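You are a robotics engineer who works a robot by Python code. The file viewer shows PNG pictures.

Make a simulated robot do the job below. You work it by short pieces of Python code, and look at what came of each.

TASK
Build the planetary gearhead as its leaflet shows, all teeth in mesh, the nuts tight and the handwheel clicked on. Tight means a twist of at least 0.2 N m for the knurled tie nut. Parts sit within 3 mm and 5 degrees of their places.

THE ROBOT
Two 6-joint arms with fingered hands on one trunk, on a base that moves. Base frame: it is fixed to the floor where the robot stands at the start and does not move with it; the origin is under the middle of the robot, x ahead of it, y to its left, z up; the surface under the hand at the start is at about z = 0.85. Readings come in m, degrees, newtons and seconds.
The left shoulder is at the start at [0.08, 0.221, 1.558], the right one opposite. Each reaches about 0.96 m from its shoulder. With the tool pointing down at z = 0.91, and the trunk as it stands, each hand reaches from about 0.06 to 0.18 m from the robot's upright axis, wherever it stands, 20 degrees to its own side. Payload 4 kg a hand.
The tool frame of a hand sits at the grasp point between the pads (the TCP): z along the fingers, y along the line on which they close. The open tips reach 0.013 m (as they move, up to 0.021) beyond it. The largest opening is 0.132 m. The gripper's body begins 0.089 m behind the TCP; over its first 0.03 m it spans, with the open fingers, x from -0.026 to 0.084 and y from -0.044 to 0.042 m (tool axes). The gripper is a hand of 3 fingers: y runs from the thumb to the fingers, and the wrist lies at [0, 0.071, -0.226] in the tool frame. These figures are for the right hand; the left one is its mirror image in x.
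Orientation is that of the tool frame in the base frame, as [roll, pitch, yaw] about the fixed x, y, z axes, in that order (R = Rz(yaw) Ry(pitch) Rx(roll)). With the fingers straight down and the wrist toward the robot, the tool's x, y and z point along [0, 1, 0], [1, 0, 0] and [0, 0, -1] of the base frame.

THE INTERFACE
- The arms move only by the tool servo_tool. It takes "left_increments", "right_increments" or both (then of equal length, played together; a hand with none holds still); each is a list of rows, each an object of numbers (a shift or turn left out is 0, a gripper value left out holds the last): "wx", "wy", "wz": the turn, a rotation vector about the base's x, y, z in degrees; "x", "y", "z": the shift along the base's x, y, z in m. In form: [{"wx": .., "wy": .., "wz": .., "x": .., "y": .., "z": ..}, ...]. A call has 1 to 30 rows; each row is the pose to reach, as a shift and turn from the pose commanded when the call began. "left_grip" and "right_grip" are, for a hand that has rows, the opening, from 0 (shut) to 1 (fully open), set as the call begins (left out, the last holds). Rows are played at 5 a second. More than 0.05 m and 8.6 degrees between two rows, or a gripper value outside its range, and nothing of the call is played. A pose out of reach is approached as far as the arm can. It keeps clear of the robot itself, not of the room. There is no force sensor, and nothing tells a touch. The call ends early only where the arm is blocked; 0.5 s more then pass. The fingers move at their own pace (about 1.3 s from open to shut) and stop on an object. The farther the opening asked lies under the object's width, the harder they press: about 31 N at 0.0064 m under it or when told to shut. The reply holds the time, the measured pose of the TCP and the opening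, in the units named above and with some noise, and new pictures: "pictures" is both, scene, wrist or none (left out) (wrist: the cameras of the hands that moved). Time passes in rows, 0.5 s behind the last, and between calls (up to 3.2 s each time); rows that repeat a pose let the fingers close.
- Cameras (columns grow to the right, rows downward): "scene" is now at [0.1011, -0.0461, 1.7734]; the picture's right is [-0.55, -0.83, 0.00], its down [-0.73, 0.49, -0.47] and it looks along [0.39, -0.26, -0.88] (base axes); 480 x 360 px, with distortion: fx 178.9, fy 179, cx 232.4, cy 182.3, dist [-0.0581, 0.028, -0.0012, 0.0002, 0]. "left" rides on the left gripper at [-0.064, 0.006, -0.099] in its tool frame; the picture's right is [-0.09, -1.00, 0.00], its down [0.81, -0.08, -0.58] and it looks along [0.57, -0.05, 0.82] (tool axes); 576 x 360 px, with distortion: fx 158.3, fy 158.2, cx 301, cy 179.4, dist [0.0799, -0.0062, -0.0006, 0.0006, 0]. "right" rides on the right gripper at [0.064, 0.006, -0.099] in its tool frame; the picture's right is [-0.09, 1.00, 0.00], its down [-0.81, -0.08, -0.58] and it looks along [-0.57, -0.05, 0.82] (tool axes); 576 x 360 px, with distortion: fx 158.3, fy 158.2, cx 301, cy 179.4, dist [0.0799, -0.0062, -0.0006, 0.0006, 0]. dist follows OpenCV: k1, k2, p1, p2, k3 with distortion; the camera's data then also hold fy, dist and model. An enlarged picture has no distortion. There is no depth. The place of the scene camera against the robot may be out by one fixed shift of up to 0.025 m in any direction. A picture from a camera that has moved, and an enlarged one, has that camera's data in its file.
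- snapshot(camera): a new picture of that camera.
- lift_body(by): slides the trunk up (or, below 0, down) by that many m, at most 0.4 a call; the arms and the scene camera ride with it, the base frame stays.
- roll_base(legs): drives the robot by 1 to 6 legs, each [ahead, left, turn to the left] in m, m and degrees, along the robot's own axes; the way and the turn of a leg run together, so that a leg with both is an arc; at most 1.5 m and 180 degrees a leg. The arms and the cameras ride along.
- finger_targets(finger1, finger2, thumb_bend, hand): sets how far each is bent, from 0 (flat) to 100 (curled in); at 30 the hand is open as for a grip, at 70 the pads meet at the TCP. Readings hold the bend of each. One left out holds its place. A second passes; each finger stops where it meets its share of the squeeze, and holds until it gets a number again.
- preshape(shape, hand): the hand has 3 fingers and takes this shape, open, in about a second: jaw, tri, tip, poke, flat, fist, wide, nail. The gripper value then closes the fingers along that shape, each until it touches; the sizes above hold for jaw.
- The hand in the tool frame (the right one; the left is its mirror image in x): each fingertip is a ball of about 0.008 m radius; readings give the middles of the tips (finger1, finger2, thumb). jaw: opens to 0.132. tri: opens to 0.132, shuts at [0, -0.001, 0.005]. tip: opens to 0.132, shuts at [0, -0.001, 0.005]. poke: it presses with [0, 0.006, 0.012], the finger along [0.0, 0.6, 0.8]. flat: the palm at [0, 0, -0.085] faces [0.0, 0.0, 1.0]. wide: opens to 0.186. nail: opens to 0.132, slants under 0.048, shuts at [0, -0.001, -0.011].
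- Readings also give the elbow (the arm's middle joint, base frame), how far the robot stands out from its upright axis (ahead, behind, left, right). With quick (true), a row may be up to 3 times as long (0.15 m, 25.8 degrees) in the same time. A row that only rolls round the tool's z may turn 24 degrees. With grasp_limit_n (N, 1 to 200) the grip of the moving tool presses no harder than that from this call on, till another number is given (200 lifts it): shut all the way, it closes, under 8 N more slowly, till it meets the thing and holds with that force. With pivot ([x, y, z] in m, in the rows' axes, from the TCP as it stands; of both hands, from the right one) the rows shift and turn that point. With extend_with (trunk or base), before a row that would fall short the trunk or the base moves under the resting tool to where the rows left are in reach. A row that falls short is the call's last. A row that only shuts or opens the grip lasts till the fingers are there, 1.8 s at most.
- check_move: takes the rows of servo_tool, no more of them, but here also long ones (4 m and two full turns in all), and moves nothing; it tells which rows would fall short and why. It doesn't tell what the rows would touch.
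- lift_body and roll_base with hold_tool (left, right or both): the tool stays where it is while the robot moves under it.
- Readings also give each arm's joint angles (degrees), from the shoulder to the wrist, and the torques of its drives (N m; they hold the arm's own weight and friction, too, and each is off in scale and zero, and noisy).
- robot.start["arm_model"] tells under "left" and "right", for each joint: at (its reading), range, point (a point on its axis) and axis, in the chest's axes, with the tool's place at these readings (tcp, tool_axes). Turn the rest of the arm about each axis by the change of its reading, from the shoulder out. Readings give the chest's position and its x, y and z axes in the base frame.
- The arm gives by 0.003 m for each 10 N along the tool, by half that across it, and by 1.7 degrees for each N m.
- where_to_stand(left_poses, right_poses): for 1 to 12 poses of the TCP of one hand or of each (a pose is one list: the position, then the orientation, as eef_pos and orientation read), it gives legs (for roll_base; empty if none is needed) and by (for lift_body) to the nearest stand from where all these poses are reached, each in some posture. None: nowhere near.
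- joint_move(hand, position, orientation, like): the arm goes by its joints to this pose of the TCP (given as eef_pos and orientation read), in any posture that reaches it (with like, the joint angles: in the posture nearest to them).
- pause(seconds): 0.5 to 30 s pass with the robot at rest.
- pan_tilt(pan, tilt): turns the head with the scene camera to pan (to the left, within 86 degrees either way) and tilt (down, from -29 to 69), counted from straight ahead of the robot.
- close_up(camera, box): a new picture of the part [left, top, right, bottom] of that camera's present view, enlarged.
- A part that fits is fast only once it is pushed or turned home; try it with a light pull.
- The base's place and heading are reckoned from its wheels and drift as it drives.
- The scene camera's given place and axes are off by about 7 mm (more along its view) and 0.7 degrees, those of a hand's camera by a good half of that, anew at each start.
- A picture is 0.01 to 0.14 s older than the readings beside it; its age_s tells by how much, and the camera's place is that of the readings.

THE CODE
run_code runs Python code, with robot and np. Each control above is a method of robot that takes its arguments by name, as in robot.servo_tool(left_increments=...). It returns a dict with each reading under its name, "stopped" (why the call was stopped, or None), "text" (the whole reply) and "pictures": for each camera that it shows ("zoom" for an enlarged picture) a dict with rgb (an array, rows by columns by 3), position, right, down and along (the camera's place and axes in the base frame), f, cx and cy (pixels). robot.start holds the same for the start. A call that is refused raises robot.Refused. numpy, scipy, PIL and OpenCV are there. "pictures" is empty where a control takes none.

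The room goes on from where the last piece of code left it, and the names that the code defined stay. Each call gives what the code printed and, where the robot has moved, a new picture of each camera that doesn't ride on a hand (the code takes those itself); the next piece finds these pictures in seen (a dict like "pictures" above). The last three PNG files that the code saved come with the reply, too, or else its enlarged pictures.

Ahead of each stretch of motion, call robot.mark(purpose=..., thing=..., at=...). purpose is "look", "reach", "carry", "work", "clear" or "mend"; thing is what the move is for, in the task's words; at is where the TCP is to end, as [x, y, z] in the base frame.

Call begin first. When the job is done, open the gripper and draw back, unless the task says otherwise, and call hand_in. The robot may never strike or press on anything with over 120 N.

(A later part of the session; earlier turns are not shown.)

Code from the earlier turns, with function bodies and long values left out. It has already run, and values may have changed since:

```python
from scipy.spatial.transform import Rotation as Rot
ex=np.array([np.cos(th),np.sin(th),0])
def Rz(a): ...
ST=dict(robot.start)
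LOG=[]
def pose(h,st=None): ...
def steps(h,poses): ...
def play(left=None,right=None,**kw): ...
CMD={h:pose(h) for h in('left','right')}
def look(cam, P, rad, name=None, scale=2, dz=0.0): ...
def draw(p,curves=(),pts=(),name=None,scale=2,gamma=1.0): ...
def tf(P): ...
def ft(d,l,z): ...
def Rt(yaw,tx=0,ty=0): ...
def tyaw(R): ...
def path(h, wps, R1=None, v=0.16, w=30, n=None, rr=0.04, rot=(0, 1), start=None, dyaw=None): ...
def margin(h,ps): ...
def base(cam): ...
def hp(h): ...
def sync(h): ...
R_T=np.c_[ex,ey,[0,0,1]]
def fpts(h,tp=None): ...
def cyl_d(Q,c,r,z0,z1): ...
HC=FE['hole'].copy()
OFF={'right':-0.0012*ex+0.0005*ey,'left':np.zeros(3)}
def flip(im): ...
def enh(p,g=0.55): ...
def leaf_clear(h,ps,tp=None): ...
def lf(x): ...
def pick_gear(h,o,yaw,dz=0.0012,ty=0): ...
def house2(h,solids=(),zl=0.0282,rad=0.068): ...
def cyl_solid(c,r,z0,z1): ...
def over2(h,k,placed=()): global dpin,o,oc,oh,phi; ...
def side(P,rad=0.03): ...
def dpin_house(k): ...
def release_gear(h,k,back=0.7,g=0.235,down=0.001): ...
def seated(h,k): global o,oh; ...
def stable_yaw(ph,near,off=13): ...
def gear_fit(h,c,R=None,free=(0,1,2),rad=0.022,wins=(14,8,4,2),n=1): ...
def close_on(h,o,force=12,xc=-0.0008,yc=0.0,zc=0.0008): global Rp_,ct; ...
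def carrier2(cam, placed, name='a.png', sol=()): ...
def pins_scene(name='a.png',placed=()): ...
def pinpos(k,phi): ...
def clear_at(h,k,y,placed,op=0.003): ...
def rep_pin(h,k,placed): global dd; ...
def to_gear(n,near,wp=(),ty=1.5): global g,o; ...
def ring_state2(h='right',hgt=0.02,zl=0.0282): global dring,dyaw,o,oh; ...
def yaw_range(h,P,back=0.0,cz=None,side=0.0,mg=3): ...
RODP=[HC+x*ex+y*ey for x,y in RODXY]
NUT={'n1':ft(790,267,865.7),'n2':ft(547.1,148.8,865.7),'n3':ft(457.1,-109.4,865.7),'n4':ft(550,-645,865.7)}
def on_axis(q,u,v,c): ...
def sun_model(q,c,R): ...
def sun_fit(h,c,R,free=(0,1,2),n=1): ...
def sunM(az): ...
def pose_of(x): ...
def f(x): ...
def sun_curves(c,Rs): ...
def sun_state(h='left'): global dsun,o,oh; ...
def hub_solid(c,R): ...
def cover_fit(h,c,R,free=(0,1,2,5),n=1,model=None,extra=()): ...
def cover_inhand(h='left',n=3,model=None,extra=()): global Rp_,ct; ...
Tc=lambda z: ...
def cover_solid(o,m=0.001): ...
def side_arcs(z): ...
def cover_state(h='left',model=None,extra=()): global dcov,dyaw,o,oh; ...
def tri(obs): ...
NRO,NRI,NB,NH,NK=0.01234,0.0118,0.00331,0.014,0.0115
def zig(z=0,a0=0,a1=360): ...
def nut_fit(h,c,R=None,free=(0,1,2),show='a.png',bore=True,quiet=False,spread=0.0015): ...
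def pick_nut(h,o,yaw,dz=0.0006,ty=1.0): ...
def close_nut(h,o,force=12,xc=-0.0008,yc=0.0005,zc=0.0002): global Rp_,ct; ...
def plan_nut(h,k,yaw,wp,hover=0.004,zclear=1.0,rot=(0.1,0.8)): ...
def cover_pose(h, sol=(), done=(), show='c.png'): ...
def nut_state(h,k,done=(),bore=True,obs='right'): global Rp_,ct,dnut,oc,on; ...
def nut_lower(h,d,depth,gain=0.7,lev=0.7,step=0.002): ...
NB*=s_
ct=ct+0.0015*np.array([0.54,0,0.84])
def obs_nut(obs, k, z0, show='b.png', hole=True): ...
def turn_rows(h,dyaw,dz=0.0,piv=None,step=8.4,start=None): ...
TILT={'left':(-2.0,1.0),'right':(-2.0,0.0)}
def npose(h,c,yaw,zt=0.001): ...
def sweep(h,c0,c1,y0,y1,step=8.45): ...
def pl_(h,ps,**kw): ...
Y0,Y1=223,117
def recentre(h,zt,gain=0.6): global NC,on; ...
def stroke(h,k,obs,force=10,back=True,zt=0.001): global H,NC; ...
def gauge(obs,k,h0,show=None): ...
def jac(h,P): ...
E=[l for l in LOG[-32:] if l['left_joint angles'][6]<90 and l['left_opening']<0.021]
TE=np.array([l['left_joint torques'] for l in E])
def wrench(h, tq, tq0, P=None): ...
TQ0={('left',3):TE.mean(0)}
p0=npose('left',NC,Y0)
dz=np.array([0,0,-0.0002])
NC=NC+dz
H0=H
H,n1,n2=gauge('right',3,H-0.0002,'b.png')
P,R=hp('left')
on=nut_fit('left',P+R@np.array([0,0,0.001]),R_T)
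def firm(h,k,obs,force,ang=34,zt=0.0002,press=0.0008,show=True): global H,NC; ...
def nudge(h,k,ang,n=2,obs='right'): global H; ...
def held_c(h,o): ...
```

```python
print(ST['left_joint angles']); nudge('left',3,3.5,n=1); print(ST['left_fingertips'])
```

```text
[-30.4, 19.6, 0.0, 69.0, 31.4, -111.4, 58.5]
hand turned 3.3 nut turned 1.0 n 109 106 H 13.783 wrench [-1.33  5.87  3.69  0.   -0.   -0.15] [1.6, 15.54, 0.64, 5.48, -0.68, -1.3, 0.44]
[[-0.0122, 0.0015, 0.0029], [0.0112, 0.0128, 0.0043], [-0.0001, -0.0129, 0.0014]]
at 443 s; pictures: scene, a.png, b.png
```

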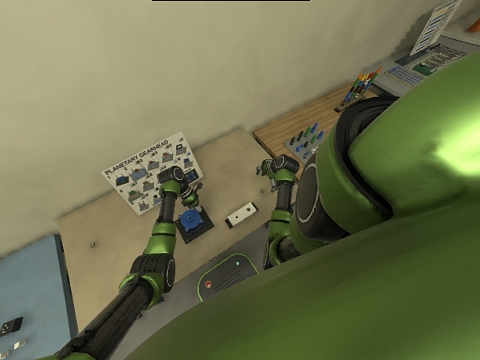

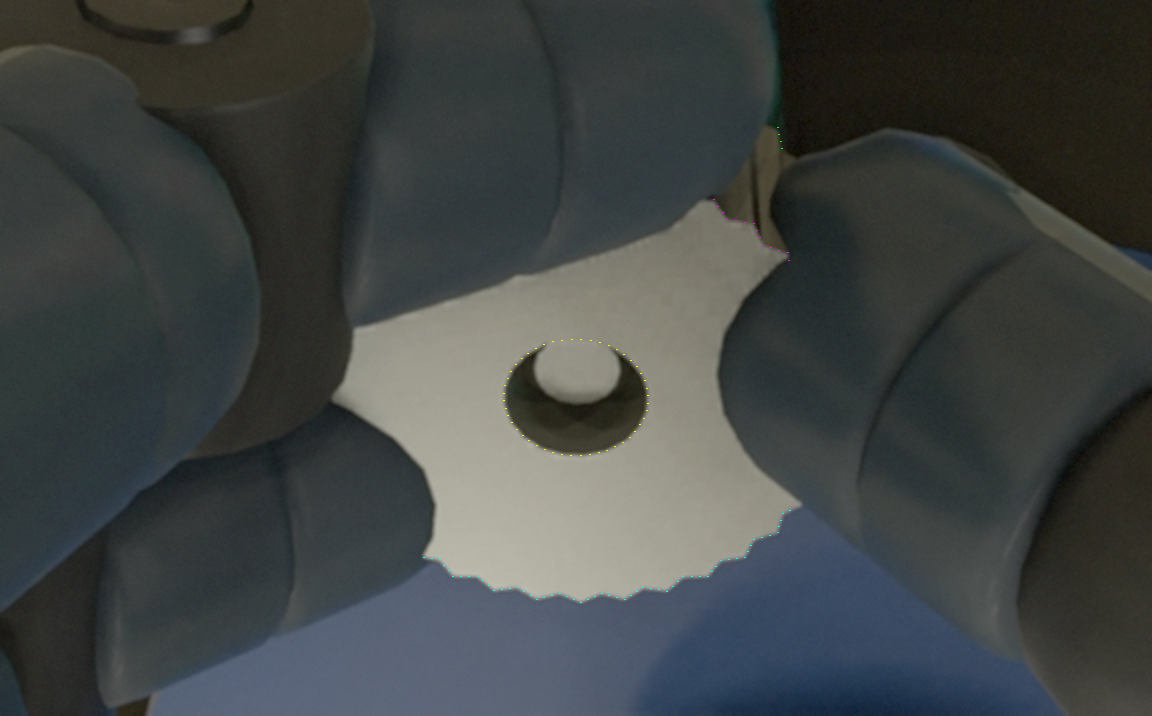

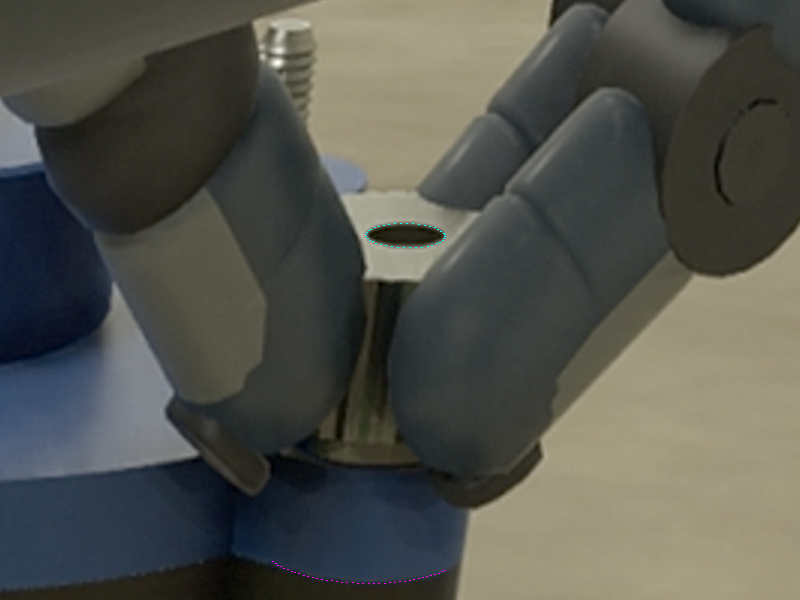

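```python
def frames(h,qd):
    am=robot.start['arm_model'][h]; q=np.radians(np.array(qd)-am['at']); Rm=np.eye(3); t=np.zeros(3); out=[]
    for p0,a0,qi in zip(np.array(am['point']),np.array(am['axis']),q):
        p=Rm@p0+t; a=Rm@a0; Q=Rot.from_rotvec(a*qi).as_matrix(); Rm=Q@Rm; t=Q@(t-p)+p; out.append((p,a,Rm.copy()))
    return out
def greg(h,qd,j):
    Fr=frames(h,qd); p,a,_=Fr[j]; z=np.array([0,0,1.]); r=[1.0]
    for i in range(j,7):
        if i==2: continue
        r+=[np.cross(a,Fr[i][2][:,k])@z for k in range(3)]
    return np.array(r)
def gfit(h,L,lam=0.02):
    G={}
    for j in (1,3,4,5,6):
        X=np.array([greg(h,l[h+'_joint angles'],j) for l in L]); y=np.array([l[h+'_joint torques'][j] for l in L]); w=np.ones(len(y))
        for it in range(6):
            b=np.linalg.solve((X*w[:,None]).T@X+lam**2*np.eye(X.shape[1]),(X*w[:,None]).T@y); r=y-X@b; s=1.5*np.median(np.abs(r))+1e-3; w=1/(1+(r/(2*s))**2)
        G[j]=b; print(h,j,'res',round(s,3),end='; ')
    G[0]=np.median([l[h+'_joint torques'][0] for l in L]); print(); return G
def gtq(h,qd): return np.array([GM[h][0] if j==0 else 0.6 if j==2 else greg(h,qd,j)@GM[h][j] for j in range(7)])
def uniq(h,L):
    out=[];last=None
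    for l in L:
        q=np.array(l[h+'_joint angles'])
        if last is None or np.abs(q-last).max()>1.0: out.append(l); last=q
    return out
LL=[l for l in LOG if 'left_joint torques' in l]; free=[l for l in LL if not(l['time']>302.7 and l['left_opening']<0.022)]
GM={'left':gfit('left',uniq('left',free)),'right':gfit('right',uniq('right',LL))}; print(len(uniq('left',free)),len(uniq('right',LL)))
def twist(h,l=None,P=None,off=0):
    l=l or ST; qd=l[h+'_joint angles']; c,A=np.array(l['chest position']),np.array(l['chest axes']); Pc=A@((np.array(l[h+'_eef_pos']) if P is None else P)-c)
    J=np.delete(np.array([np.r_[A.T@np.cross(a,Pc-p),A.T@a] for p,a,_ in frames(h,qd)]),2,0); d=np.delete(np.array(l[h+'_joint torques'])-gtq(h,qd)-off,2)
    sg=np.array([0.35,0.45,0.25,0.05,0.07,0.025]); pr=np.array([8,8,10,0.04,0.04,2.0]); M=np.r_[J/sg[:,None],np.diag(1/pr)]; return np.linalg.lstsq(M,np.r_[d/sg,np.zeros(6)],rcond=None)[0]
for l in LL[-40:]:
    if l['left_opening']<0.022 or l is LL[-4]: print(l['time'],l['left_joint angles'][6],l['left_opening'],twist('left',l).round(2))
print('open',np.round([twist('left',l)[5] for l in LL[-40:] if l['left_opening']>0.022],2))
```

```text
left 1 res 0.621; left 3 res 0.263; left 4 res 0.097; left 5 res 0.091; left 6 res 0.029; 
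right 1 res 0.551; right 3 res 0.54; right 4 res 0.135; right 5 res 0.123; right 6 res 0.067; 
49 60
300.4 163.9 0.0163 [ 0.05 -0.3   0.06 -0.    0.   -0.01]
301.5 163.5 0.0163 [ 0.19 -0.13  0.1   0.   -0.   -0.  ]
302.6 162.9 0.0163 [-0.42  0.07 -0.11 -0.    0.01 -0.03]
303.7 162.7 0.0163 [-0.76  1.08 -1.08  0.01 -0.01  0.11]
304.6 162.7 0.0173 [-0.26  1.09 -2.06  0.02 -0.01  0.11]
307.9 64.8 0.018 [ 1.6   2.43 -0.64  0.01 -0.   -0.09]
316.7 63.3 0.0176 [ 3.5   1.1   0.6   0.01 -0.   -0.08]
325.1 63.3 0.0194 [ 0.35 -0.52 -1.15  0.01 -0.   -0.11]
334.2 62.9 0.019 [ 3.15 -1.5   0.39  0.01 -0.   -0.08]
342.7 63.1 0.0182 [ 4.19  1.43 -0.43  0.01 -0.   -0.08]
351.2 62.8 0.0178 [ 2.33  0.61  0.43  0.01 -0.01 -0.09]
359.5 62.8 0.0182 [ 2.06 -0.38  0.94  0.01 -0.   -0.11]
368.1 63.1 0.0166 [ 4.86  0.07  1.15  0.01 -0.01 -0.09]
376.8 63.0 0.0185 [ 2.84 -1.13 -0.69  0.01 -0.   -0.11]
385.2 62.8 0.0173 [ 3.46  2.09 -0.02  0.01 -0.   -0.09]
393.9 62.7 0.0164 [ 2.13  0.85  0.55  0.   -0.01 -0.09]
402.5 62.8 0.0182 [ 4.39  0.62  0.1   0.01 -0.   -0.11]
411.2 62.6 0.0178 [ 3.92 -0.69 -0.01 -0.    0.01 -0.05]
419.9 62.5 0.0172 [ 4.7   0.49 -0.8   0.01 -0.   -0.12]
428.6 62.8 0.0186 [ 2.21  0.15  0.38  0.01 -0.   -0.22]
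437.1 62.8 0.0174 [ 3.32 -0.6  -0.35  0.01 -0.   -0.1 ]
439.7 90.9 0.0281 [-0.32 -0.01 -1.12  0.   -0.    0.06]
441.6 62.9 0.0138 [ 0.74  3.15  1.52  0.01 -0.   -0.16]
442.6 58.5 0.013 [ 1.67  6.15  3.09  0.01 -0.01 -0.3 ]
443.3 55.5 0.0129 [ 1.61  5.92  3.49  0.01 -0.   -0.26]
open [0.09 0.11 0.08 0.11 0.05 0.14 0.09 0.12 0.04 0.11 0.12 0.12 0.06 0.13
 0.12 0.06]
at 443 s; pictures: none, as the robot has not moved
```

```python
def firm(h,k,obs,g=0.06,ang=50,zt=0.0006,press=0.0004,ys=None,force=30):
    global NC,H
    ys=Y1 if ys is None else ys
    pl_(h,[CMD[h]]*2+sweep(h,NC,NC,ys,Y1+ang),grip=0.21)
    c_=recentre(h,0.0013,gain=0.7); ph0=on['ph']; H0=gauge(obs,k,H,'c.png')[0]
    C0=NC+[0,0,zt-0.0013]; C1=C0-[0,0,press]; n=int(np.ceil(ang/8.45))
    ps=[npose(h,C0,Y1+ang)]*2+[npose(h,C1,Y1+ang)]+[npose(h,C1,Y1+ang*(1-t)) for t in np.arange(1,n+1)/n]
    pl_(h,ps,grip=g,grasp_limit_n=force); w=twist(h)
    H=gauge(obs,k,H0,'b.png')[0]; P,R=hp(h); o_=nut_fit(h,P+R@np.array([0,0,0.0]),R_T)
    print('start',(c_*1e3).round(1),'H %.3f -> %.3f'%(H0*1e3,H*1e3),'turned (mod 10) %.1f'%((ph0-o_['ph'])%10),'wrench',w.round(2),'open',ST[h+'_opening'],ST[h+'_fingertips'])
firm('left',3,'right',ys=108.5,ang=42)
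```

```text
nut [635.92, -263.74, 964.9] tilt(d,l) [0. 0.] yaw 3.13 n 143/206 rms 0.41 | in tool [-1.58  0.74 -0.45] axis [1.21 1.95]
tip r 17.1 z -4.6; tip r 16.2 z -3.6; tip r 14.4 z -2.6; 
start [ 0.2 -0.9  0.6] H 16.010 -> 13.769 turned (mod 10) 6.8 wrench [ 4.19 -5.19  0.88  0.01 -0.   -0.37] open 0.0156 [[-0.0123, 0.014, 0.0044], [0.0122, 0.009, 0.0037], [0.0002, -0.0136, 0.0017]]
at 449 s; pictures: scene, c.png, b.png, a.png
```

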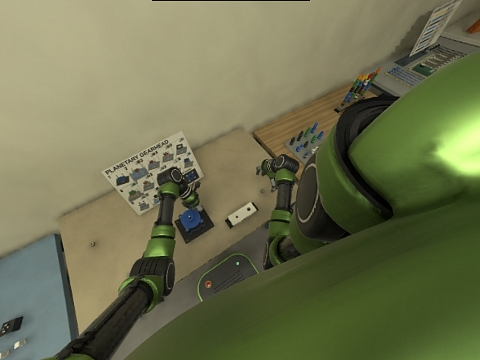

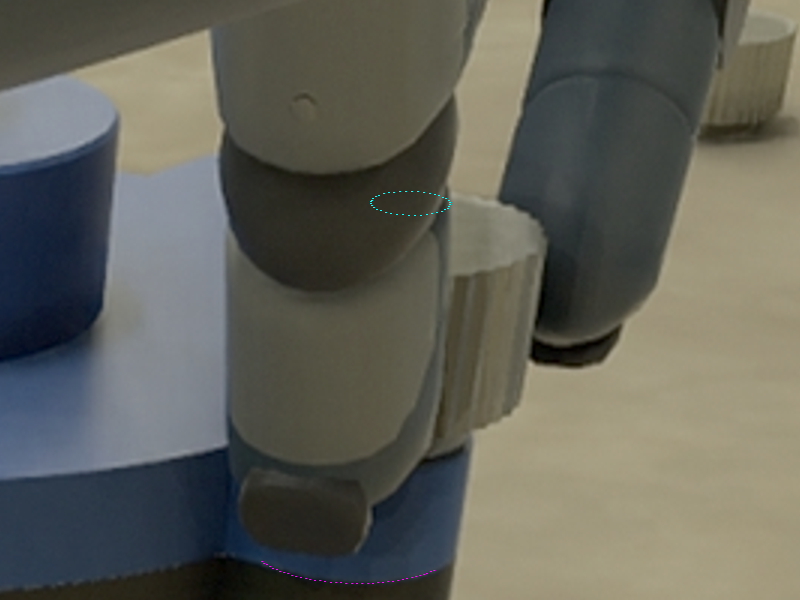

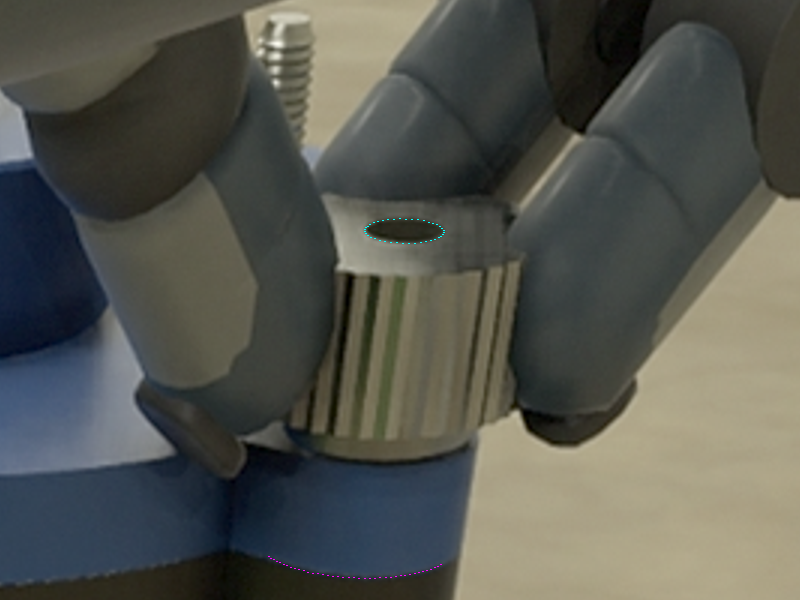

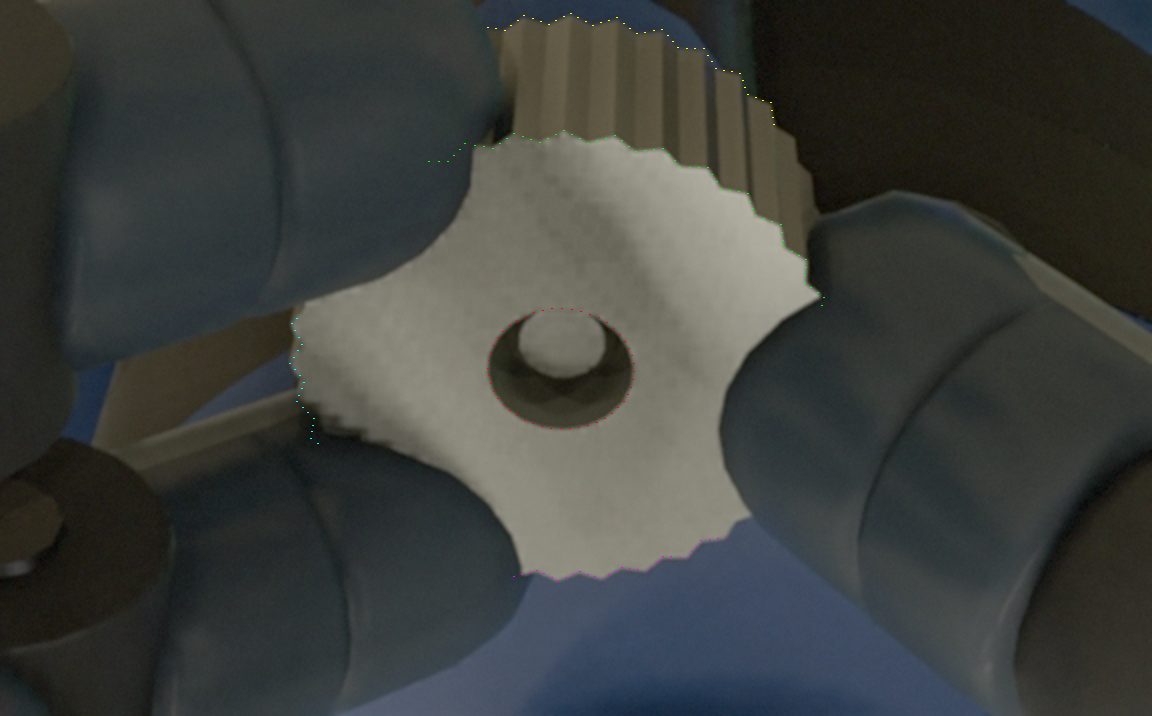

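```python
from PIL import Image
s=robot.snapshot(camera='scene')['pictures']['scene']
Image.fromarray(s['rgb']).resize((1440,1080),Image.LANCZOS).save('a.png')
for k in ST: 
    if k!='arm_model': print(k,ST[k])
print(NUT,RODP,OFF,ct,NH,NB,TILT,Y0,Y1,NC,H)
```

```text
stopped None
text time: 0.0
left_eef_pos: [0.6004, 0.2209, 0.9422]
left_orientation: [179.9, 0.1, 90.1]
left_opening: 0.1322
left_shape: jaw
left_bend: [30.0, 30.0, 30.0]
left_fingertips: [[-0.0117, 0.0737, 0.0053], [0.0122, 0.0737, 0.0054], [-0.0007, -0.0752, 0.0043]]
left_joint angles: [0.0, 38.9, 0.0, 36.9, 0.0, -115.6, 0.0]
left_joint torques: [0.09, 20.05, 0.58, 4.69, 0.04, -0.48, 0.12]
left_elbow: [0.3464, 0.2207, 1.2918]
right_eef_pos: [0.2156, -0.624, 0.9411]
right_orientation: [-179.8, -0.1, 90.0]
right_opening: 0.1317
right_shape: jaw
right_bend: [30.0, 30.0, 30.0]
right_fingertips: [[0.0124, 0.0744, 0.0045], [-0.012, 0.0741, 0.0048], [-0.0004, -0.0753, 0.0038]]
right_joint angles: [63.3, 10.9, 0.0, 80.6, -37.1, -108.0, -69.8]
right_joint torques: [-0.02, 11.12, -1.02, 6.92, -0.59, -0.21, -0.16]
right_elbow: [0.128, -0.3172, 1.1956]
trunk travel left (down, up): [-0.811, 0.029]
robot x, y, heading: [-0.0008, -0.0016, -0.2]
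stands out: [0.725, 0.29, 0.291, 0.675]
chest position: [0.0034, -0.0009, 1.5584]
chest axes: [[1.0, 0.0, -0.0024], [0.0, 1.0, 0.0009], [0.0024, -0.0009, 1.0]]
head pan, tilt: [-33.6, 61.8]
time 449.3
left_eef_pos [0.5145, -0.4553, 0.964]
left_orientation [178.0, -1.2, 98.9]
left_opening 0.0156
left_shape jaw
left_bend [67.0, 70.0, 65.0]
left_fingertips [[-0.0123, 0.014, 0.0044], [0.0122, 0.009, 0.0037], [0.0002, -0.0136, 0.0017]]
left_joint angles [-30.1, 18.6, 0.0, 70.7, 32.8, -109.4, 63.8]
left_joint torques [-0.63, 20.43, 0.58, 7.35, 0.48, 1.08, -0.72]
left_elbow [0.351, -0.1898, 1.2327]
right_eef_pos [0.3102, -0.7912, 0.9748]
right_orientation [178.9, -0.1, -104.2]
right_opening 0.1078
right_shape jaw
right_bend [37.0, 38.0, 38.0]
right_fingertips [[0.0124, 0.0621, 0.0059], [-0.0118, 0.0605, 0.0069], [-0.0001, -0.0628, 0.0041]]
right_joint angles [44.6, -10.5, 0.0, 106.7, 30.2, -71.0, 127.2]
right_joint torques [-0.05, 4.76, -0.74, 7.72, 0.22, 0.24, -0.18]
right_elbow [0.0916, -0.4666, 1.2014]
trunk travel left (down, up) [-0.831, 0.009]
robot x, y, heading [0.0989, -0.258, -19.0]
stands out [0.577, 0.29, 0.318, 0.526]
chest position [0.1044, -0.2595, 1.5776]
chest axes [[0.9463, -0.3232, -0.0012], [0.3232, 0.9463, 0.0004], [0.001, -0.0008, 1.0]]
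head pan, tilt [-33.6, 61.8]
pictures {'scene': {'position': array([ 0.1011, -0.0461,  1.7734]), 'right': array([-5.540e-01, -8.325e-01,  6.000e-04]), 'down': array([-0.7348,  0.4887, -0.4703]), 'along': array([ 0.3913, -0.261 , -0.8825]), 'f': 178.9, 'cx': 232.4, 'cy': 182.3, 'fy': 179.0, 'dist': array([-0.0581,  0.028 , -0.0012,  0.0002,  0.    ]), 'model': 'radial', 'age_s': 0.034, 'rgb': array([[[181, 178, 139],
        [182, 179, 141],
        [181, 176, 139],
        ...,
        [147, 142, 109],
        [146, 140, 107],
        [144, 138, 106]],

       [[181, 177, 140],
        [181, 177, 140],
        [180, 176, 139],
        ...,
        [145, 141, 108],
        [145, 140, 107],
        [143, 138, 105]],

       [[181, 176, 140],
        [181, 176, 140],
        [180, 175, 139],
        ...,
        [145, 140, 107],
        [144, 139, 107],
        [142, 137, 104]],

       ...,

       [[ 67,  84,  42],
        [ 81, 100,  52],
        [ 84, 105,  53],
        ...,
        [120, 154,  76],
        [119, 153,  75],
        [118, 151,  74]],

       [[ 76,  96,  47],
        [ 85, 106,  53],
        [ 85, 107,  51],
        ...,
        [118, 151,  73],
        [118, 152,  73],
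        [119, 152,  74]],

       [[ 80, 102,  48],
        [ 87, 108,  53],
        [ 88, 110,  53],
        ...,
        [119, 153,  74],
        [121, 154,  76],
        [120, 153,  75]]], shape=(360, 480, 3), dtype=uint8)}, 'right': {'position': array([ 0.2207, -0.5589,  1.041 ]), 'right': array([ 0.9956, -0.0941, -0.0019]), 'down': array([-0.0759, -0.8152,  0.5743]), 'along': array([-0.0556, -0.5716, -0.8186]), 'f': 158.3, 'cx': 301.0, 'cy': 179.4, 'fy': 158.2, 'dist': array([ 0.0799, -0.0062, -0.0006,  0.0006,  0.    ]), 'model': 'radial', 'age_s': 0.034, 'rgb': array([[[ 95,  93,  78],
        [ 94,  92,  77],
        [ 93,  91,  78],
        ...,
        [ 22,  18,  11],
        [ 22,  18,  11],
        [ 21,  17,  10]],

       [[ 93,  92,  78],
        [ 94,  92,  78],
        [ 93,  91,  77],
        ...,
        [ 22,  18,  11],
        [ 22,  18,  11],
        [ 23,  20,  12]],

       [[ 92,  90,  78],
        [ 92,  90,  77],
        [ 94,  92,  78],
        ...,
        [ 22,  18,  11],
        [ 23,  20,  12],
        [ 23,  19,  11]],

       ...,

       [[ 71,  67,  56],
        [ 70,  66,  55],
        [ 71,  66,  55],
        ...,
        [147, 143, 112],
        [146, 141, 110],
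        [148, 143, 111]],

       [[ 70,  66,  56],
        [ 71,  67,  56],
        [ 71,  66,  56],
        ...,
        [147, 143, 112],
        [148, 143, 112],
        [148, 143, 111]],

       [[ 72,  67,  57],
        [ 70,  66,  56],
        [ 70,  66,  56],
        ...,
        [148, 144, 113],
        [147, 143, 112],
        [149, 145, 113]]], shape=(360, 576, 3), dtype=uint8)}, 'left': {'position': array([0.6069, 0.156 , 1.0436]), 'right': array([-0.9956, -0.0944, -0.0014]), 'down': array([-0.078 ,  0.8142,  0.5753]), 'along': array([-0.0532,  0.5728, -0.8179]), 'f': 158.3, 'cx': 301.0, 'cy': 179.4, 'fy': 158.2, 'dist': array([ 0.0799, -0.0062, -0.0006,  0.0006,  0.    ]), 'model': 'radial', 'age_s': 0.038, 'rgb': array([[[ 44,  42,  33],
        [ 44,  42,  33],
        [ 43,  42,  32],
        ...,
        [  6,   6,   3],
        [  5,   5,   1],
        [  5,   5,   2]],

       [[ 43,  41,  31],
        [ 43,  41,  31],
        [ 43,  41,  32],
        ...,
        [  5,   5,   3],
        [  5,   5,   2],
        [  4,   5,   2]],

       [[ 43,  41,  31],
        [ 43,  41,  31],
        [ 44,  42,  32],
        ...,
        [  5,   6,   3],
        [  6,   6,   4],
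        [  5,   5,   3]],

       ...,

       [[126, 122, 103],
        [125, 120, 101],
        [125, 120, 101],
        ...,
        [ 82,  78,  56],
        [ 81,  78,  57],
        [ 80,  78,  57]],

       [[127, 122, 104],
        [127, 122, 103],
        [126, 121, 102],
        ...,
        [ 80,  77,  55],
        [ 82,  80,  58],
        [ 81,  80,  57]],

       [[127, 122, 103],
        [127, 121, 103],
        [125, 120, 101],
        ...,
        [ 81,  79,  58],
        [ 82,  80,  58],
        [ 82,  81,  58]]], shape=(360, 576, 3), dtype=uint8)}}
left joints allow a turn about the tool's z of [10.0, -110.0]
right joints allow a turn about the tool's z of [30.0, -70.0]
{'n1': array([ 0.83157906, -0.00475464,  0.8657    ]), 'n2': array([ 0.56573775, -0.03742517,  0.8657    ]), 'n3': array([ 0.39636424, -0.25200516,  0.8657    ]), 'n4': array([ 0.31130657, -0.78991797,  0.8657    ])} [array([ 0.54085433, -0.38355761,  0.89699388]), array([ 0.46864741, -0.35869477,  0.89699388]), array([ 0.44378457, -0.43090169,  0.89699388]), array([ 0.51599149, -0.45576453,  0.89699388])] {'right': array([-0.00097184,  0.00086344,  0.        ]), 'left': array([0., 0., 0.])} [ 1.72796163e-05 -5.21002381e-04  6.60535797e-04] 0.014 0.0033529173419773093 {'left': (-2.0, 1.0), 'right': (-2.0, 0.0)} 223 117 [ 0.51395207 -0.45619455  0.96597002] 0.01376926969497494
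at 449 s; pictures: a.png
```

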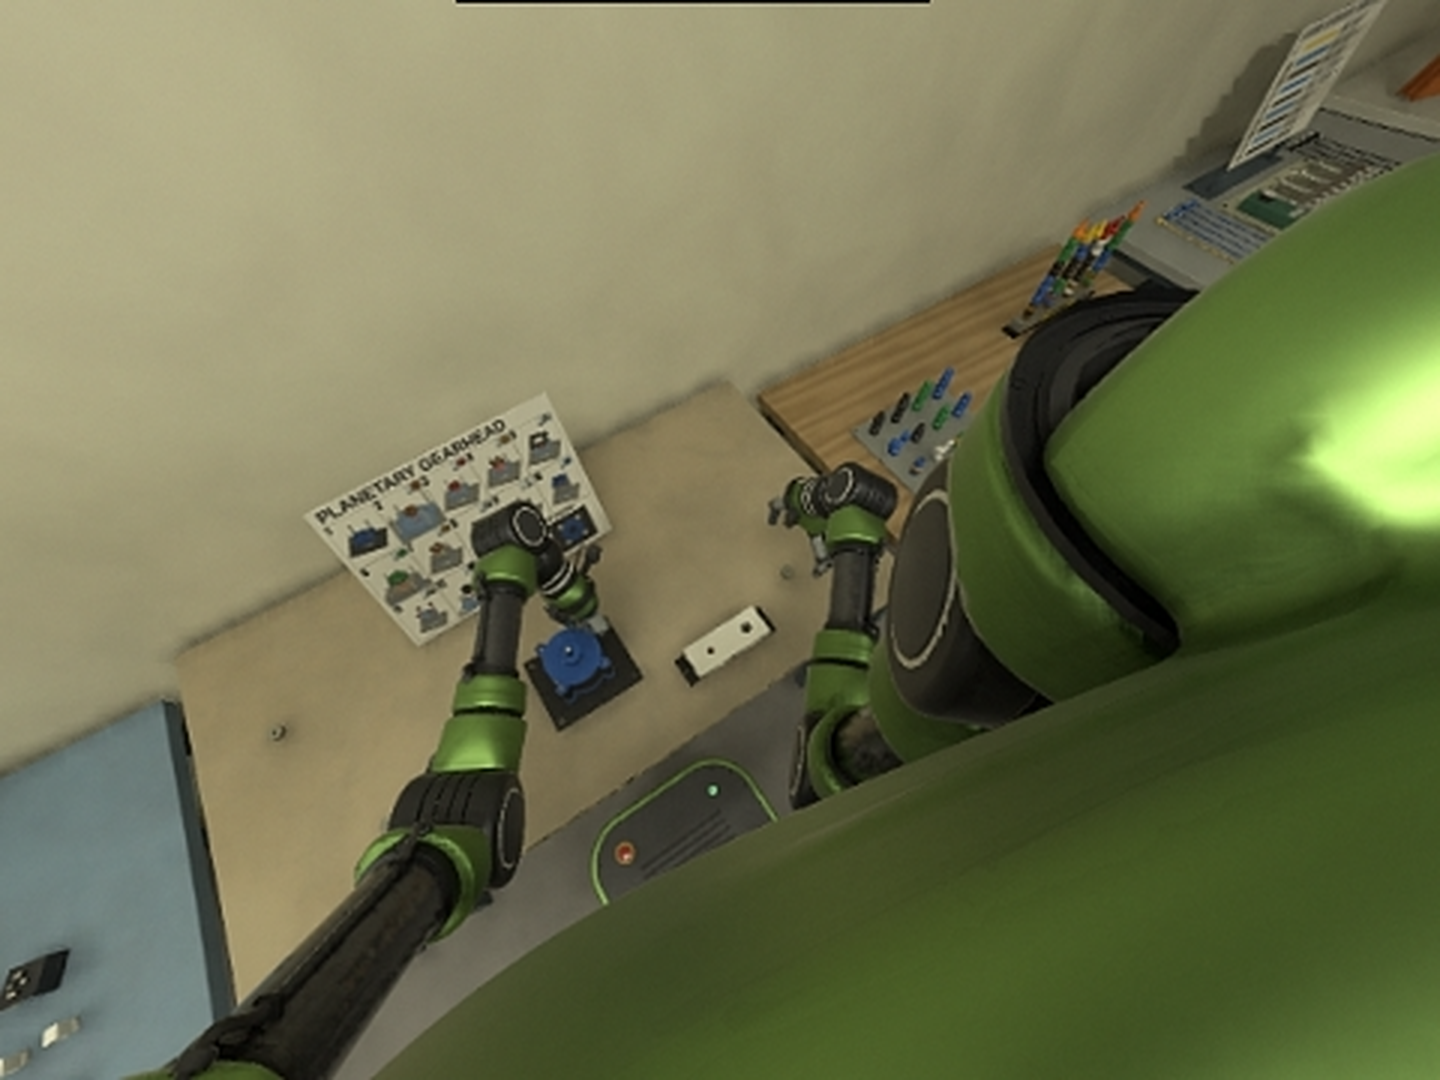

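```python
for nm in ('n2','n1'):
    for cz in (None,1.52,1.47,1.42):
        print(nm,cz,yaw_range('left',NUT[nm],cz=cz),yaw_range('left',NUT[nm]+[0,0,0.035],cz=cz))
for k in (0,1,2):
    for cz in (None,1.52,1.47): print(k,cz,yaw_range('left',RODP[k]+[0,0,0.07],cz=cz),yaw_range('right',RODP[k]+[0,0,0.07],cz=cz))
print(tf(base('right')['position']),[tf(p) for p in RODP])
q=look('right',HC+[0,0,0.06],0.07); flip(draw(enh(q,0.7),scale=3)).save('a.png')
```

```text
n2 None [(-57, 135), (153, 135)] [(-57, 117), (171, 117)]
n2 1.52 [(-57, 111), (177, 111)] [(-174, 102), (-57, 102)]
n2 1.47 [(-168, 96), (-57, 96)] [(-162, 87), (-54, 87)]
n2 1.42 [(-159, 84), (-54, 84)] [(-150, 75), (-54, 75)]
n1 None [(-99, 30), (-57, 27)] [(-129, 57), (-57, 57)]
n1 1.52 [(-141, 69), (-57, 72)] [(-162, 90), (-57, 90)]
n1 1.47 [(-171, 99), (-54, 96)] [(-54, 117), (171, 114)]
n1 1.42 [(-54, 126), (159, 126)] [(-54, 111), (174, 111)]
0 None [(-108, 105), (129, 105)] [(-174, 108), (-48, 108)]
0 1.52 [(-108, 90), (144, 87)] [(-159, 93), (-48, 93)]
0 1.47 [(-108, 81), (153, 78)] [(-147, 78), (-45, 78)]
1 None [(-114, 99), (129, 99)] [(-162, 102), (-42, 102)]
1 1.52 [(-114, 87), (141, 87)] [(-147, 87), (-42, 87)]
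1 1.47 [(-114, 75), (153, 72)] [(-138, 75), (-39, 75)]
2 None [(-123, 102), (117, 102)] [(-168, 99), (-51, 99)]
2 1.52 [(-123, 90), (129, 90)] [(-156, 87), (-51, 84)]
2 1.47 [(-120, 75), (141, 75)] [(-144, 72), (-51, 75)]
[ 553.85 -708.7  1075.43] [array([ 636.26, -186.58,  896.99]), array([ 559.89, -186.58,  896.99]), array([ 559.89, -262.94,  896.99]), array([ 636.26, -262.94,  896.99])]
at 449 s; pictures: a.png
```

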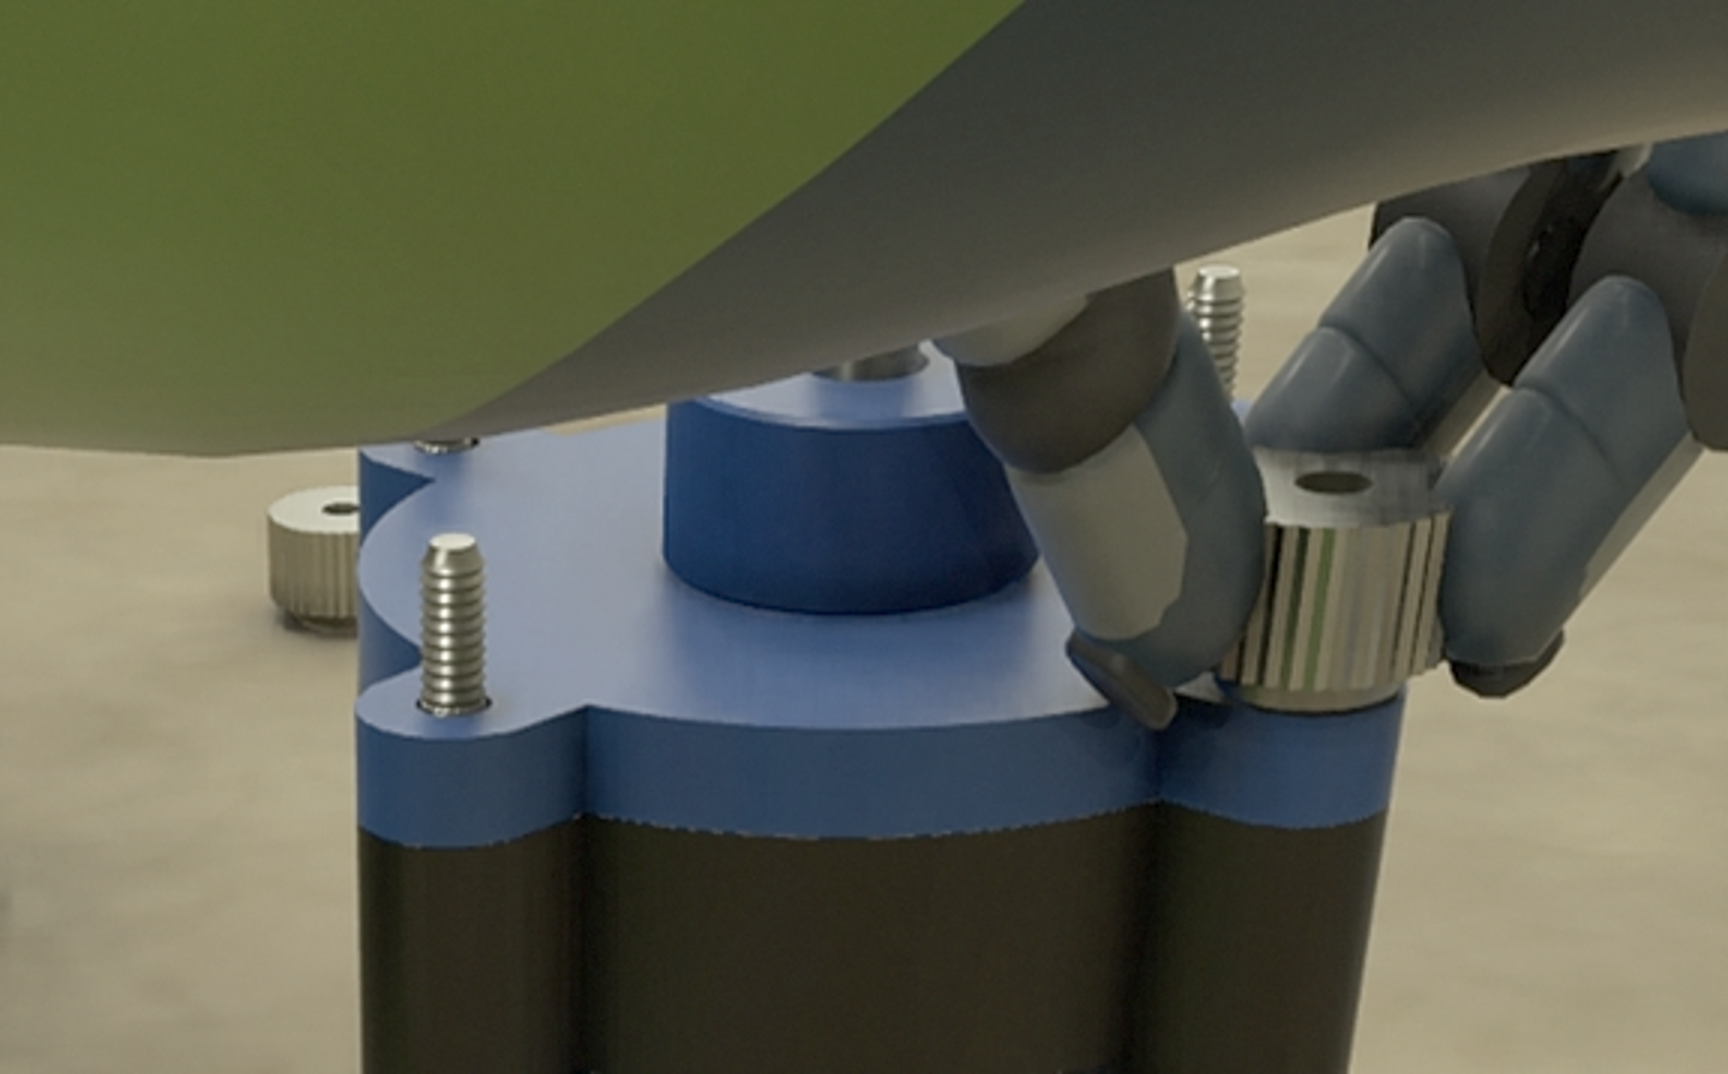

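```python
h='left'; sync('left'); P0,R0=CMD[h]
T=NUT['n2']+[0,0,0.032]; R=Rt(226,-1.5,1)
ps=[CMD[h]]*2+path(h,[np.r_[P0[:2],1.018],np.r_[T[:2]*0.45+P0[:2]*0.55,1.018],T+[0,0,0.04],T],R,v=0.2,w=36,rr=0.025,rot=(0.06,0.92)); ps=ps+[ps[-1]]
def clear(h,ps,g=None,nut=False,done=()):
    F,rr=fpts(h,g)
    f=lambda c,r,z0,z1:round(1e3*min((cyl_d(p+F@R_.T,c,r,z0,z1)-rr).min() for p,R_ in ps),1)
    print(len(ps),'shaft',f(HC,0.005,0.9,0.984),'hub',f(HC,0.018,0.9,0.967),'rods',[f(RODP[j],0.0125 if j in done else 0.003,0.9,0.968) for j in range(4)],'body',f(HC,0.064,0.85,0.954),'wheel',f(ft(476.2,25,860),0.03,0.85,0.875),'leaf',leaf_clear(h,ps,g),margin(h,ps),steps(h,ps))
tp21=np.array([[-0.0122,0.022,0.005],[0.0122,0.022,0.005],[0,-0.023,0.004]])
clear(h,ps[3:],tp21,done=(3,))
print([ (tf(p).round(0).tolist(),round(tyaw(R_)%360)) for p,R_ in ps])
```

```text
24 shaft 22.8 hub 25.2 rods [np.float64(37.7), np.float64(51.2), np.float64(36.5), np.float64(3.1)] body 7.2 wheel 96.5 leaf 183.2 (0.3, 5.6) (np.float64(0.028430995898564394), np.float64(6.989739405354065))
[([635.0, -263.0, 964.0], 118), ([635.0, -263.0, 964.0], 118), ([635.0, -263.0, 967.0], 118), ([635.0, -263.0, 974.0], 118), ([635.0, -263.0, 986.0], 118), ([634.0, -262.0, 1002.0], 120), ([631.0, -248.0, 1017.0], 125), ([626.0, -222.0, 1018.0], 131), ([620.0, -195.0, 1018.0], 138), ([614.0, -167.0, 1018.0], 145), ([608.0, -139.0, 1018.0], 152), ([602.0, -111.0, 1018.0], 159), ([596.0, -83.0, 1017.0], 166), ([591.0, -56.0, 1010.0], 173), ([585.0, -30.0, 1001.0], 180), ([580.0, -4.0, 992.0], 187), ([574.0, 23.0, 983.0], 194), ([568.0, 49.0, 973.0], 201), ([563.0, 75.0, 964.0], 208), ([557.0, 101.0, 955.0], 215), ([552.0, 125.0, 946.0], 222), ([548.0, 142.0, 934.0], 226), ([547.0, 148.0, 919.0], 226), ([547.0, 149.0, 907.0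], 226), ([547.0, 149.0, 900.0], 226), ([547.0, 149.0, 898.0], 226), ([547.0, 149.0, 898.0], 226)]
at 449 s; pictures: none, as the robot has not moved
```

```python
ps=[CMD[h]]*1+path(h,[np.r_[P0[:2],1.014],np.r_[T[:2]*0.45+P0[:2]*0.55,1.014],T+[0,0,0.04],T],R,v=0.2,w=33,rr=0.025,rot=(0.0,0.85)); ps=ps+[ps[-1]]
clear(h,ps[3:],tp21,done=(3,))
sync('right'); Pr,Rr=CMD['right']; Rr2=Rot.from_rotvec(np.radians(4.5)*ex).as_matrix()@Rr
pr=path('right',[Pr+[0,0,0.005]],Rr2,n=10); print(margin('right',pr))
if margin(h,ps)[0]>1 and margin('right',pr)[0]>1:
    robot.mark(purpose='reach',thing='knurled tie nut (second)',at=T.tolist())
    play(left=ps,right=pr,left_grip=0.24)
    o=nut_fit(h,NUT['n2'],R_T)
    q=look('right',HC+[0,0,0.06],0.07); flip(draw(enh(q,0.7),scale=3)).save('b.png')
```

```text
25 shaft 17.8 hub 27.0 rods [np.float64(34.7), np.float64(49.8), np.float64(42.6), np.float64(6.9)] body 15.7 wheel 93.7 leaf 187.6 (4.4, 5.4) (np.float64(0.025967860465960942), np.float64(6.527973815679078))
(39.7, 0.6)
left t 455.2 pos [ 0.5649 -0.0397  0.8981] ori [178.4, -0.5, -153.9] err mm [-0.8 -2.3  0.4] deg [ 0.31 -0.4  -0.9 ] open 0.0331
right t 455.2 pos [ 0.311  -0.7905  0.9802] ori [179.3, 4.4, -104.3] err mm [ 0.7 -0.3  0.3] deg [ 0.    0.03 -0.14] open 0.1078
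nut [546.43, 148.43, 864.4] tilt(d,l) [0. 0.] yaw -2.15 n 289/330 rms 0.41 | in tool [-0.31  0.98 34.36] axis [0.5  1.65]
tip r 23.6 z 29.9; tip r 25.2 z 30.5; tip r 26.9 z 29.7;
at 455 s; pictures: scene, a.png, b.png
```

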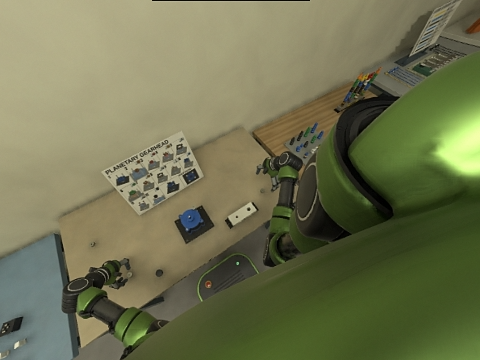

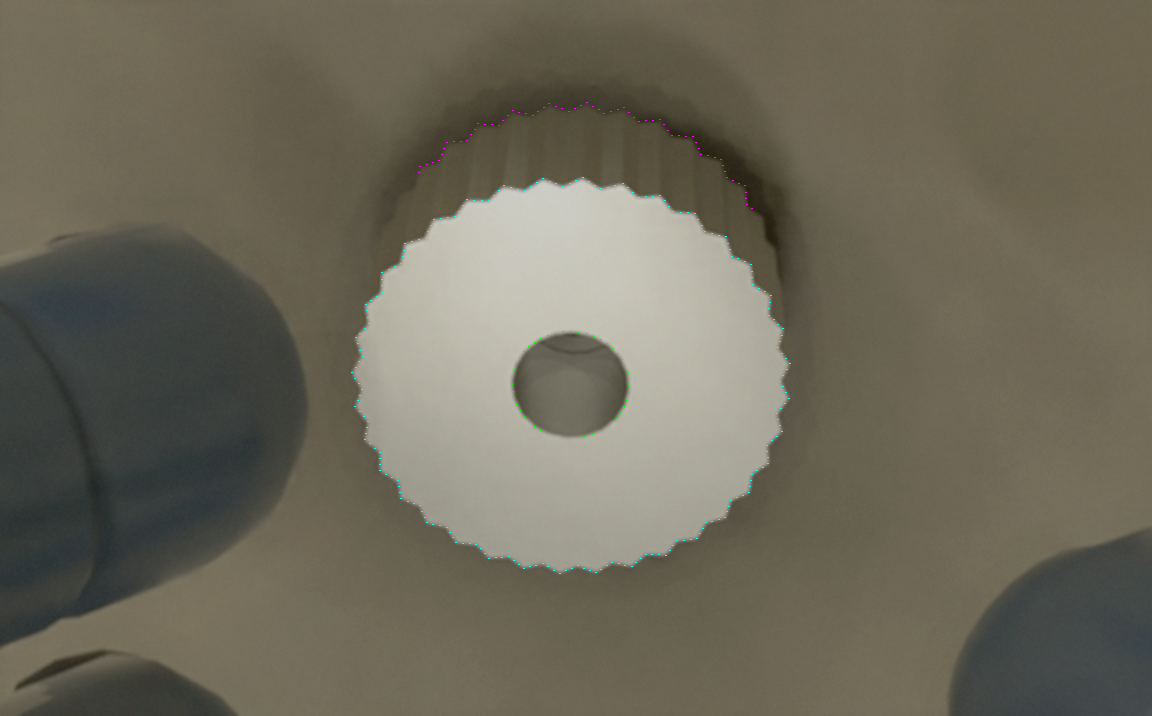

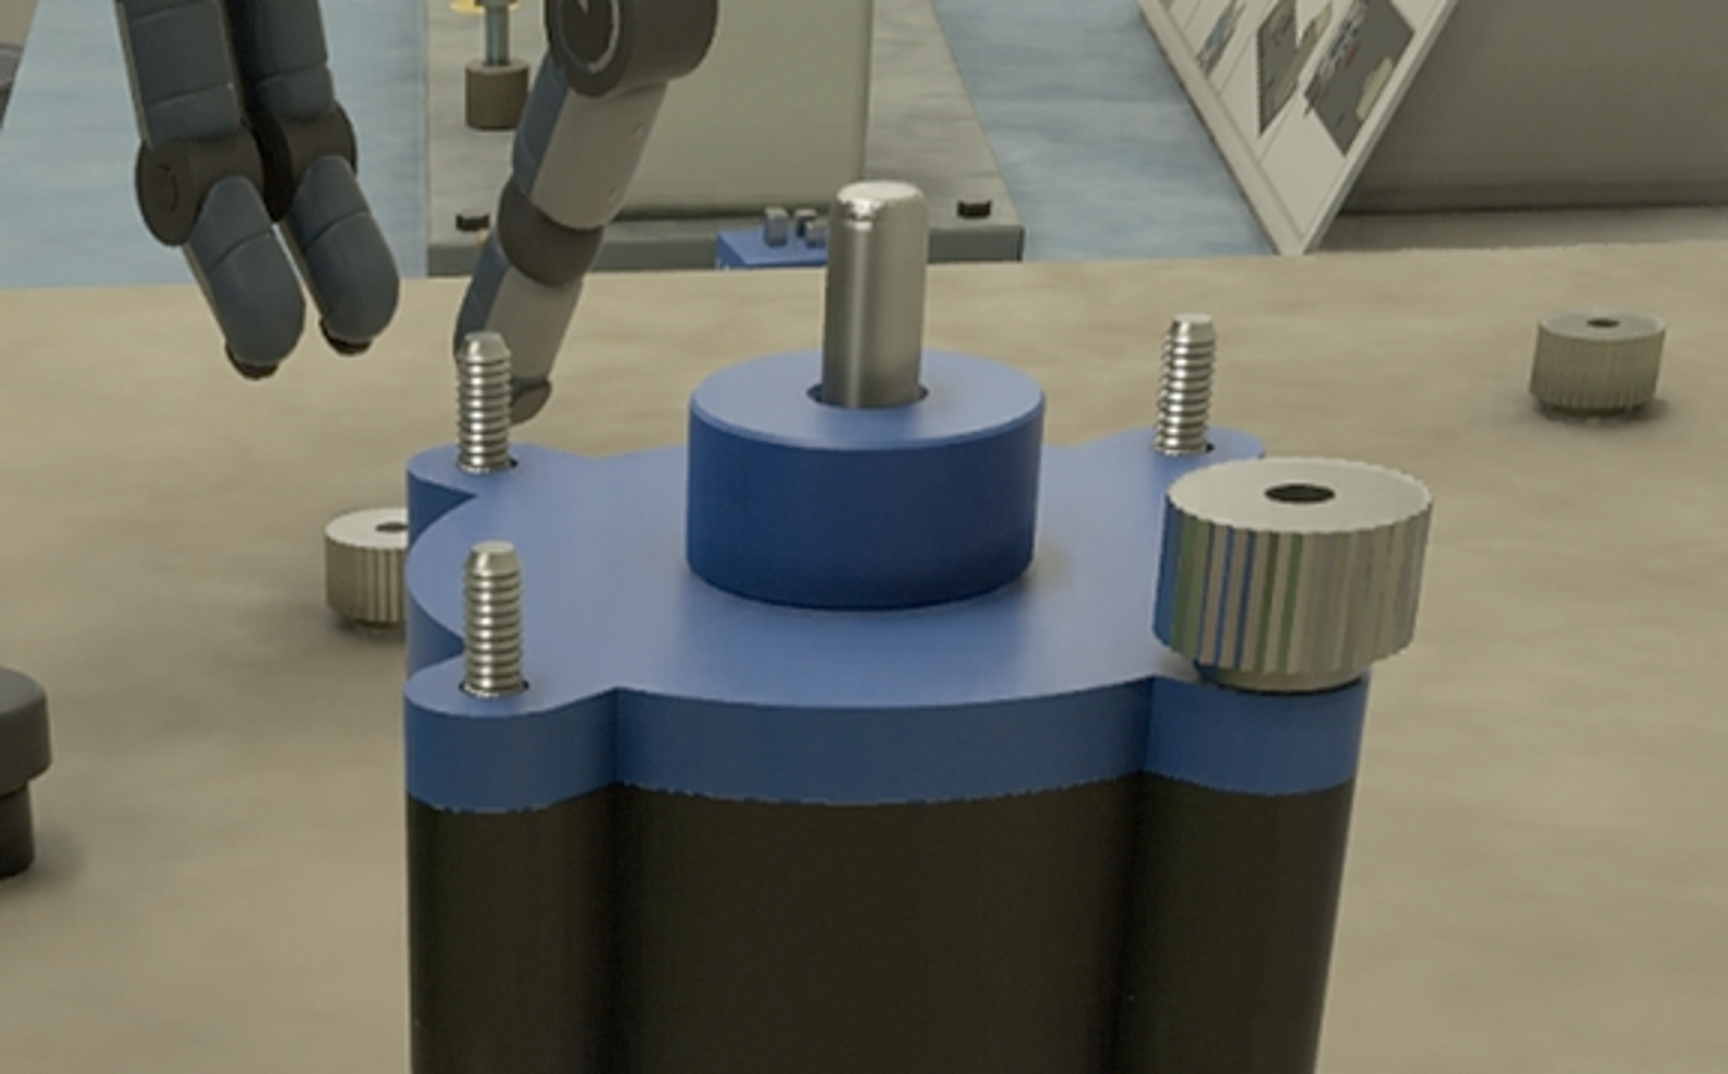

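```python
robot.mark(purpose='reach',thing='knurled tie nut (second)',at=o['c'].tolist())
o=pick_nut('left',o,226,dz=0.001)
```

```text
rows 6 margin (35.4, 1.9) step [0.009 0.462]
left t 456.6 pos [ 0.5664 -0.0384  0.8665] ori [178.2, -1.2, -153.0] err mm [ 2.  -0.2  1.1] deg [ 0.18  0.31 -0.01] open 0.0385
nut [547.13, 148.47, 865.14] tilt(d,l) [0. 0.] yaw -2.07 n 276/330 rms 0.36 | in tool [0.45 0.95 1.91] axis [1.26 1.71]
tip r 27.8 z -2.4; tip r 28.0 z -2.1; tip r 29.5 z -2.6;
at 457 s; pictures: scene, a.png
```

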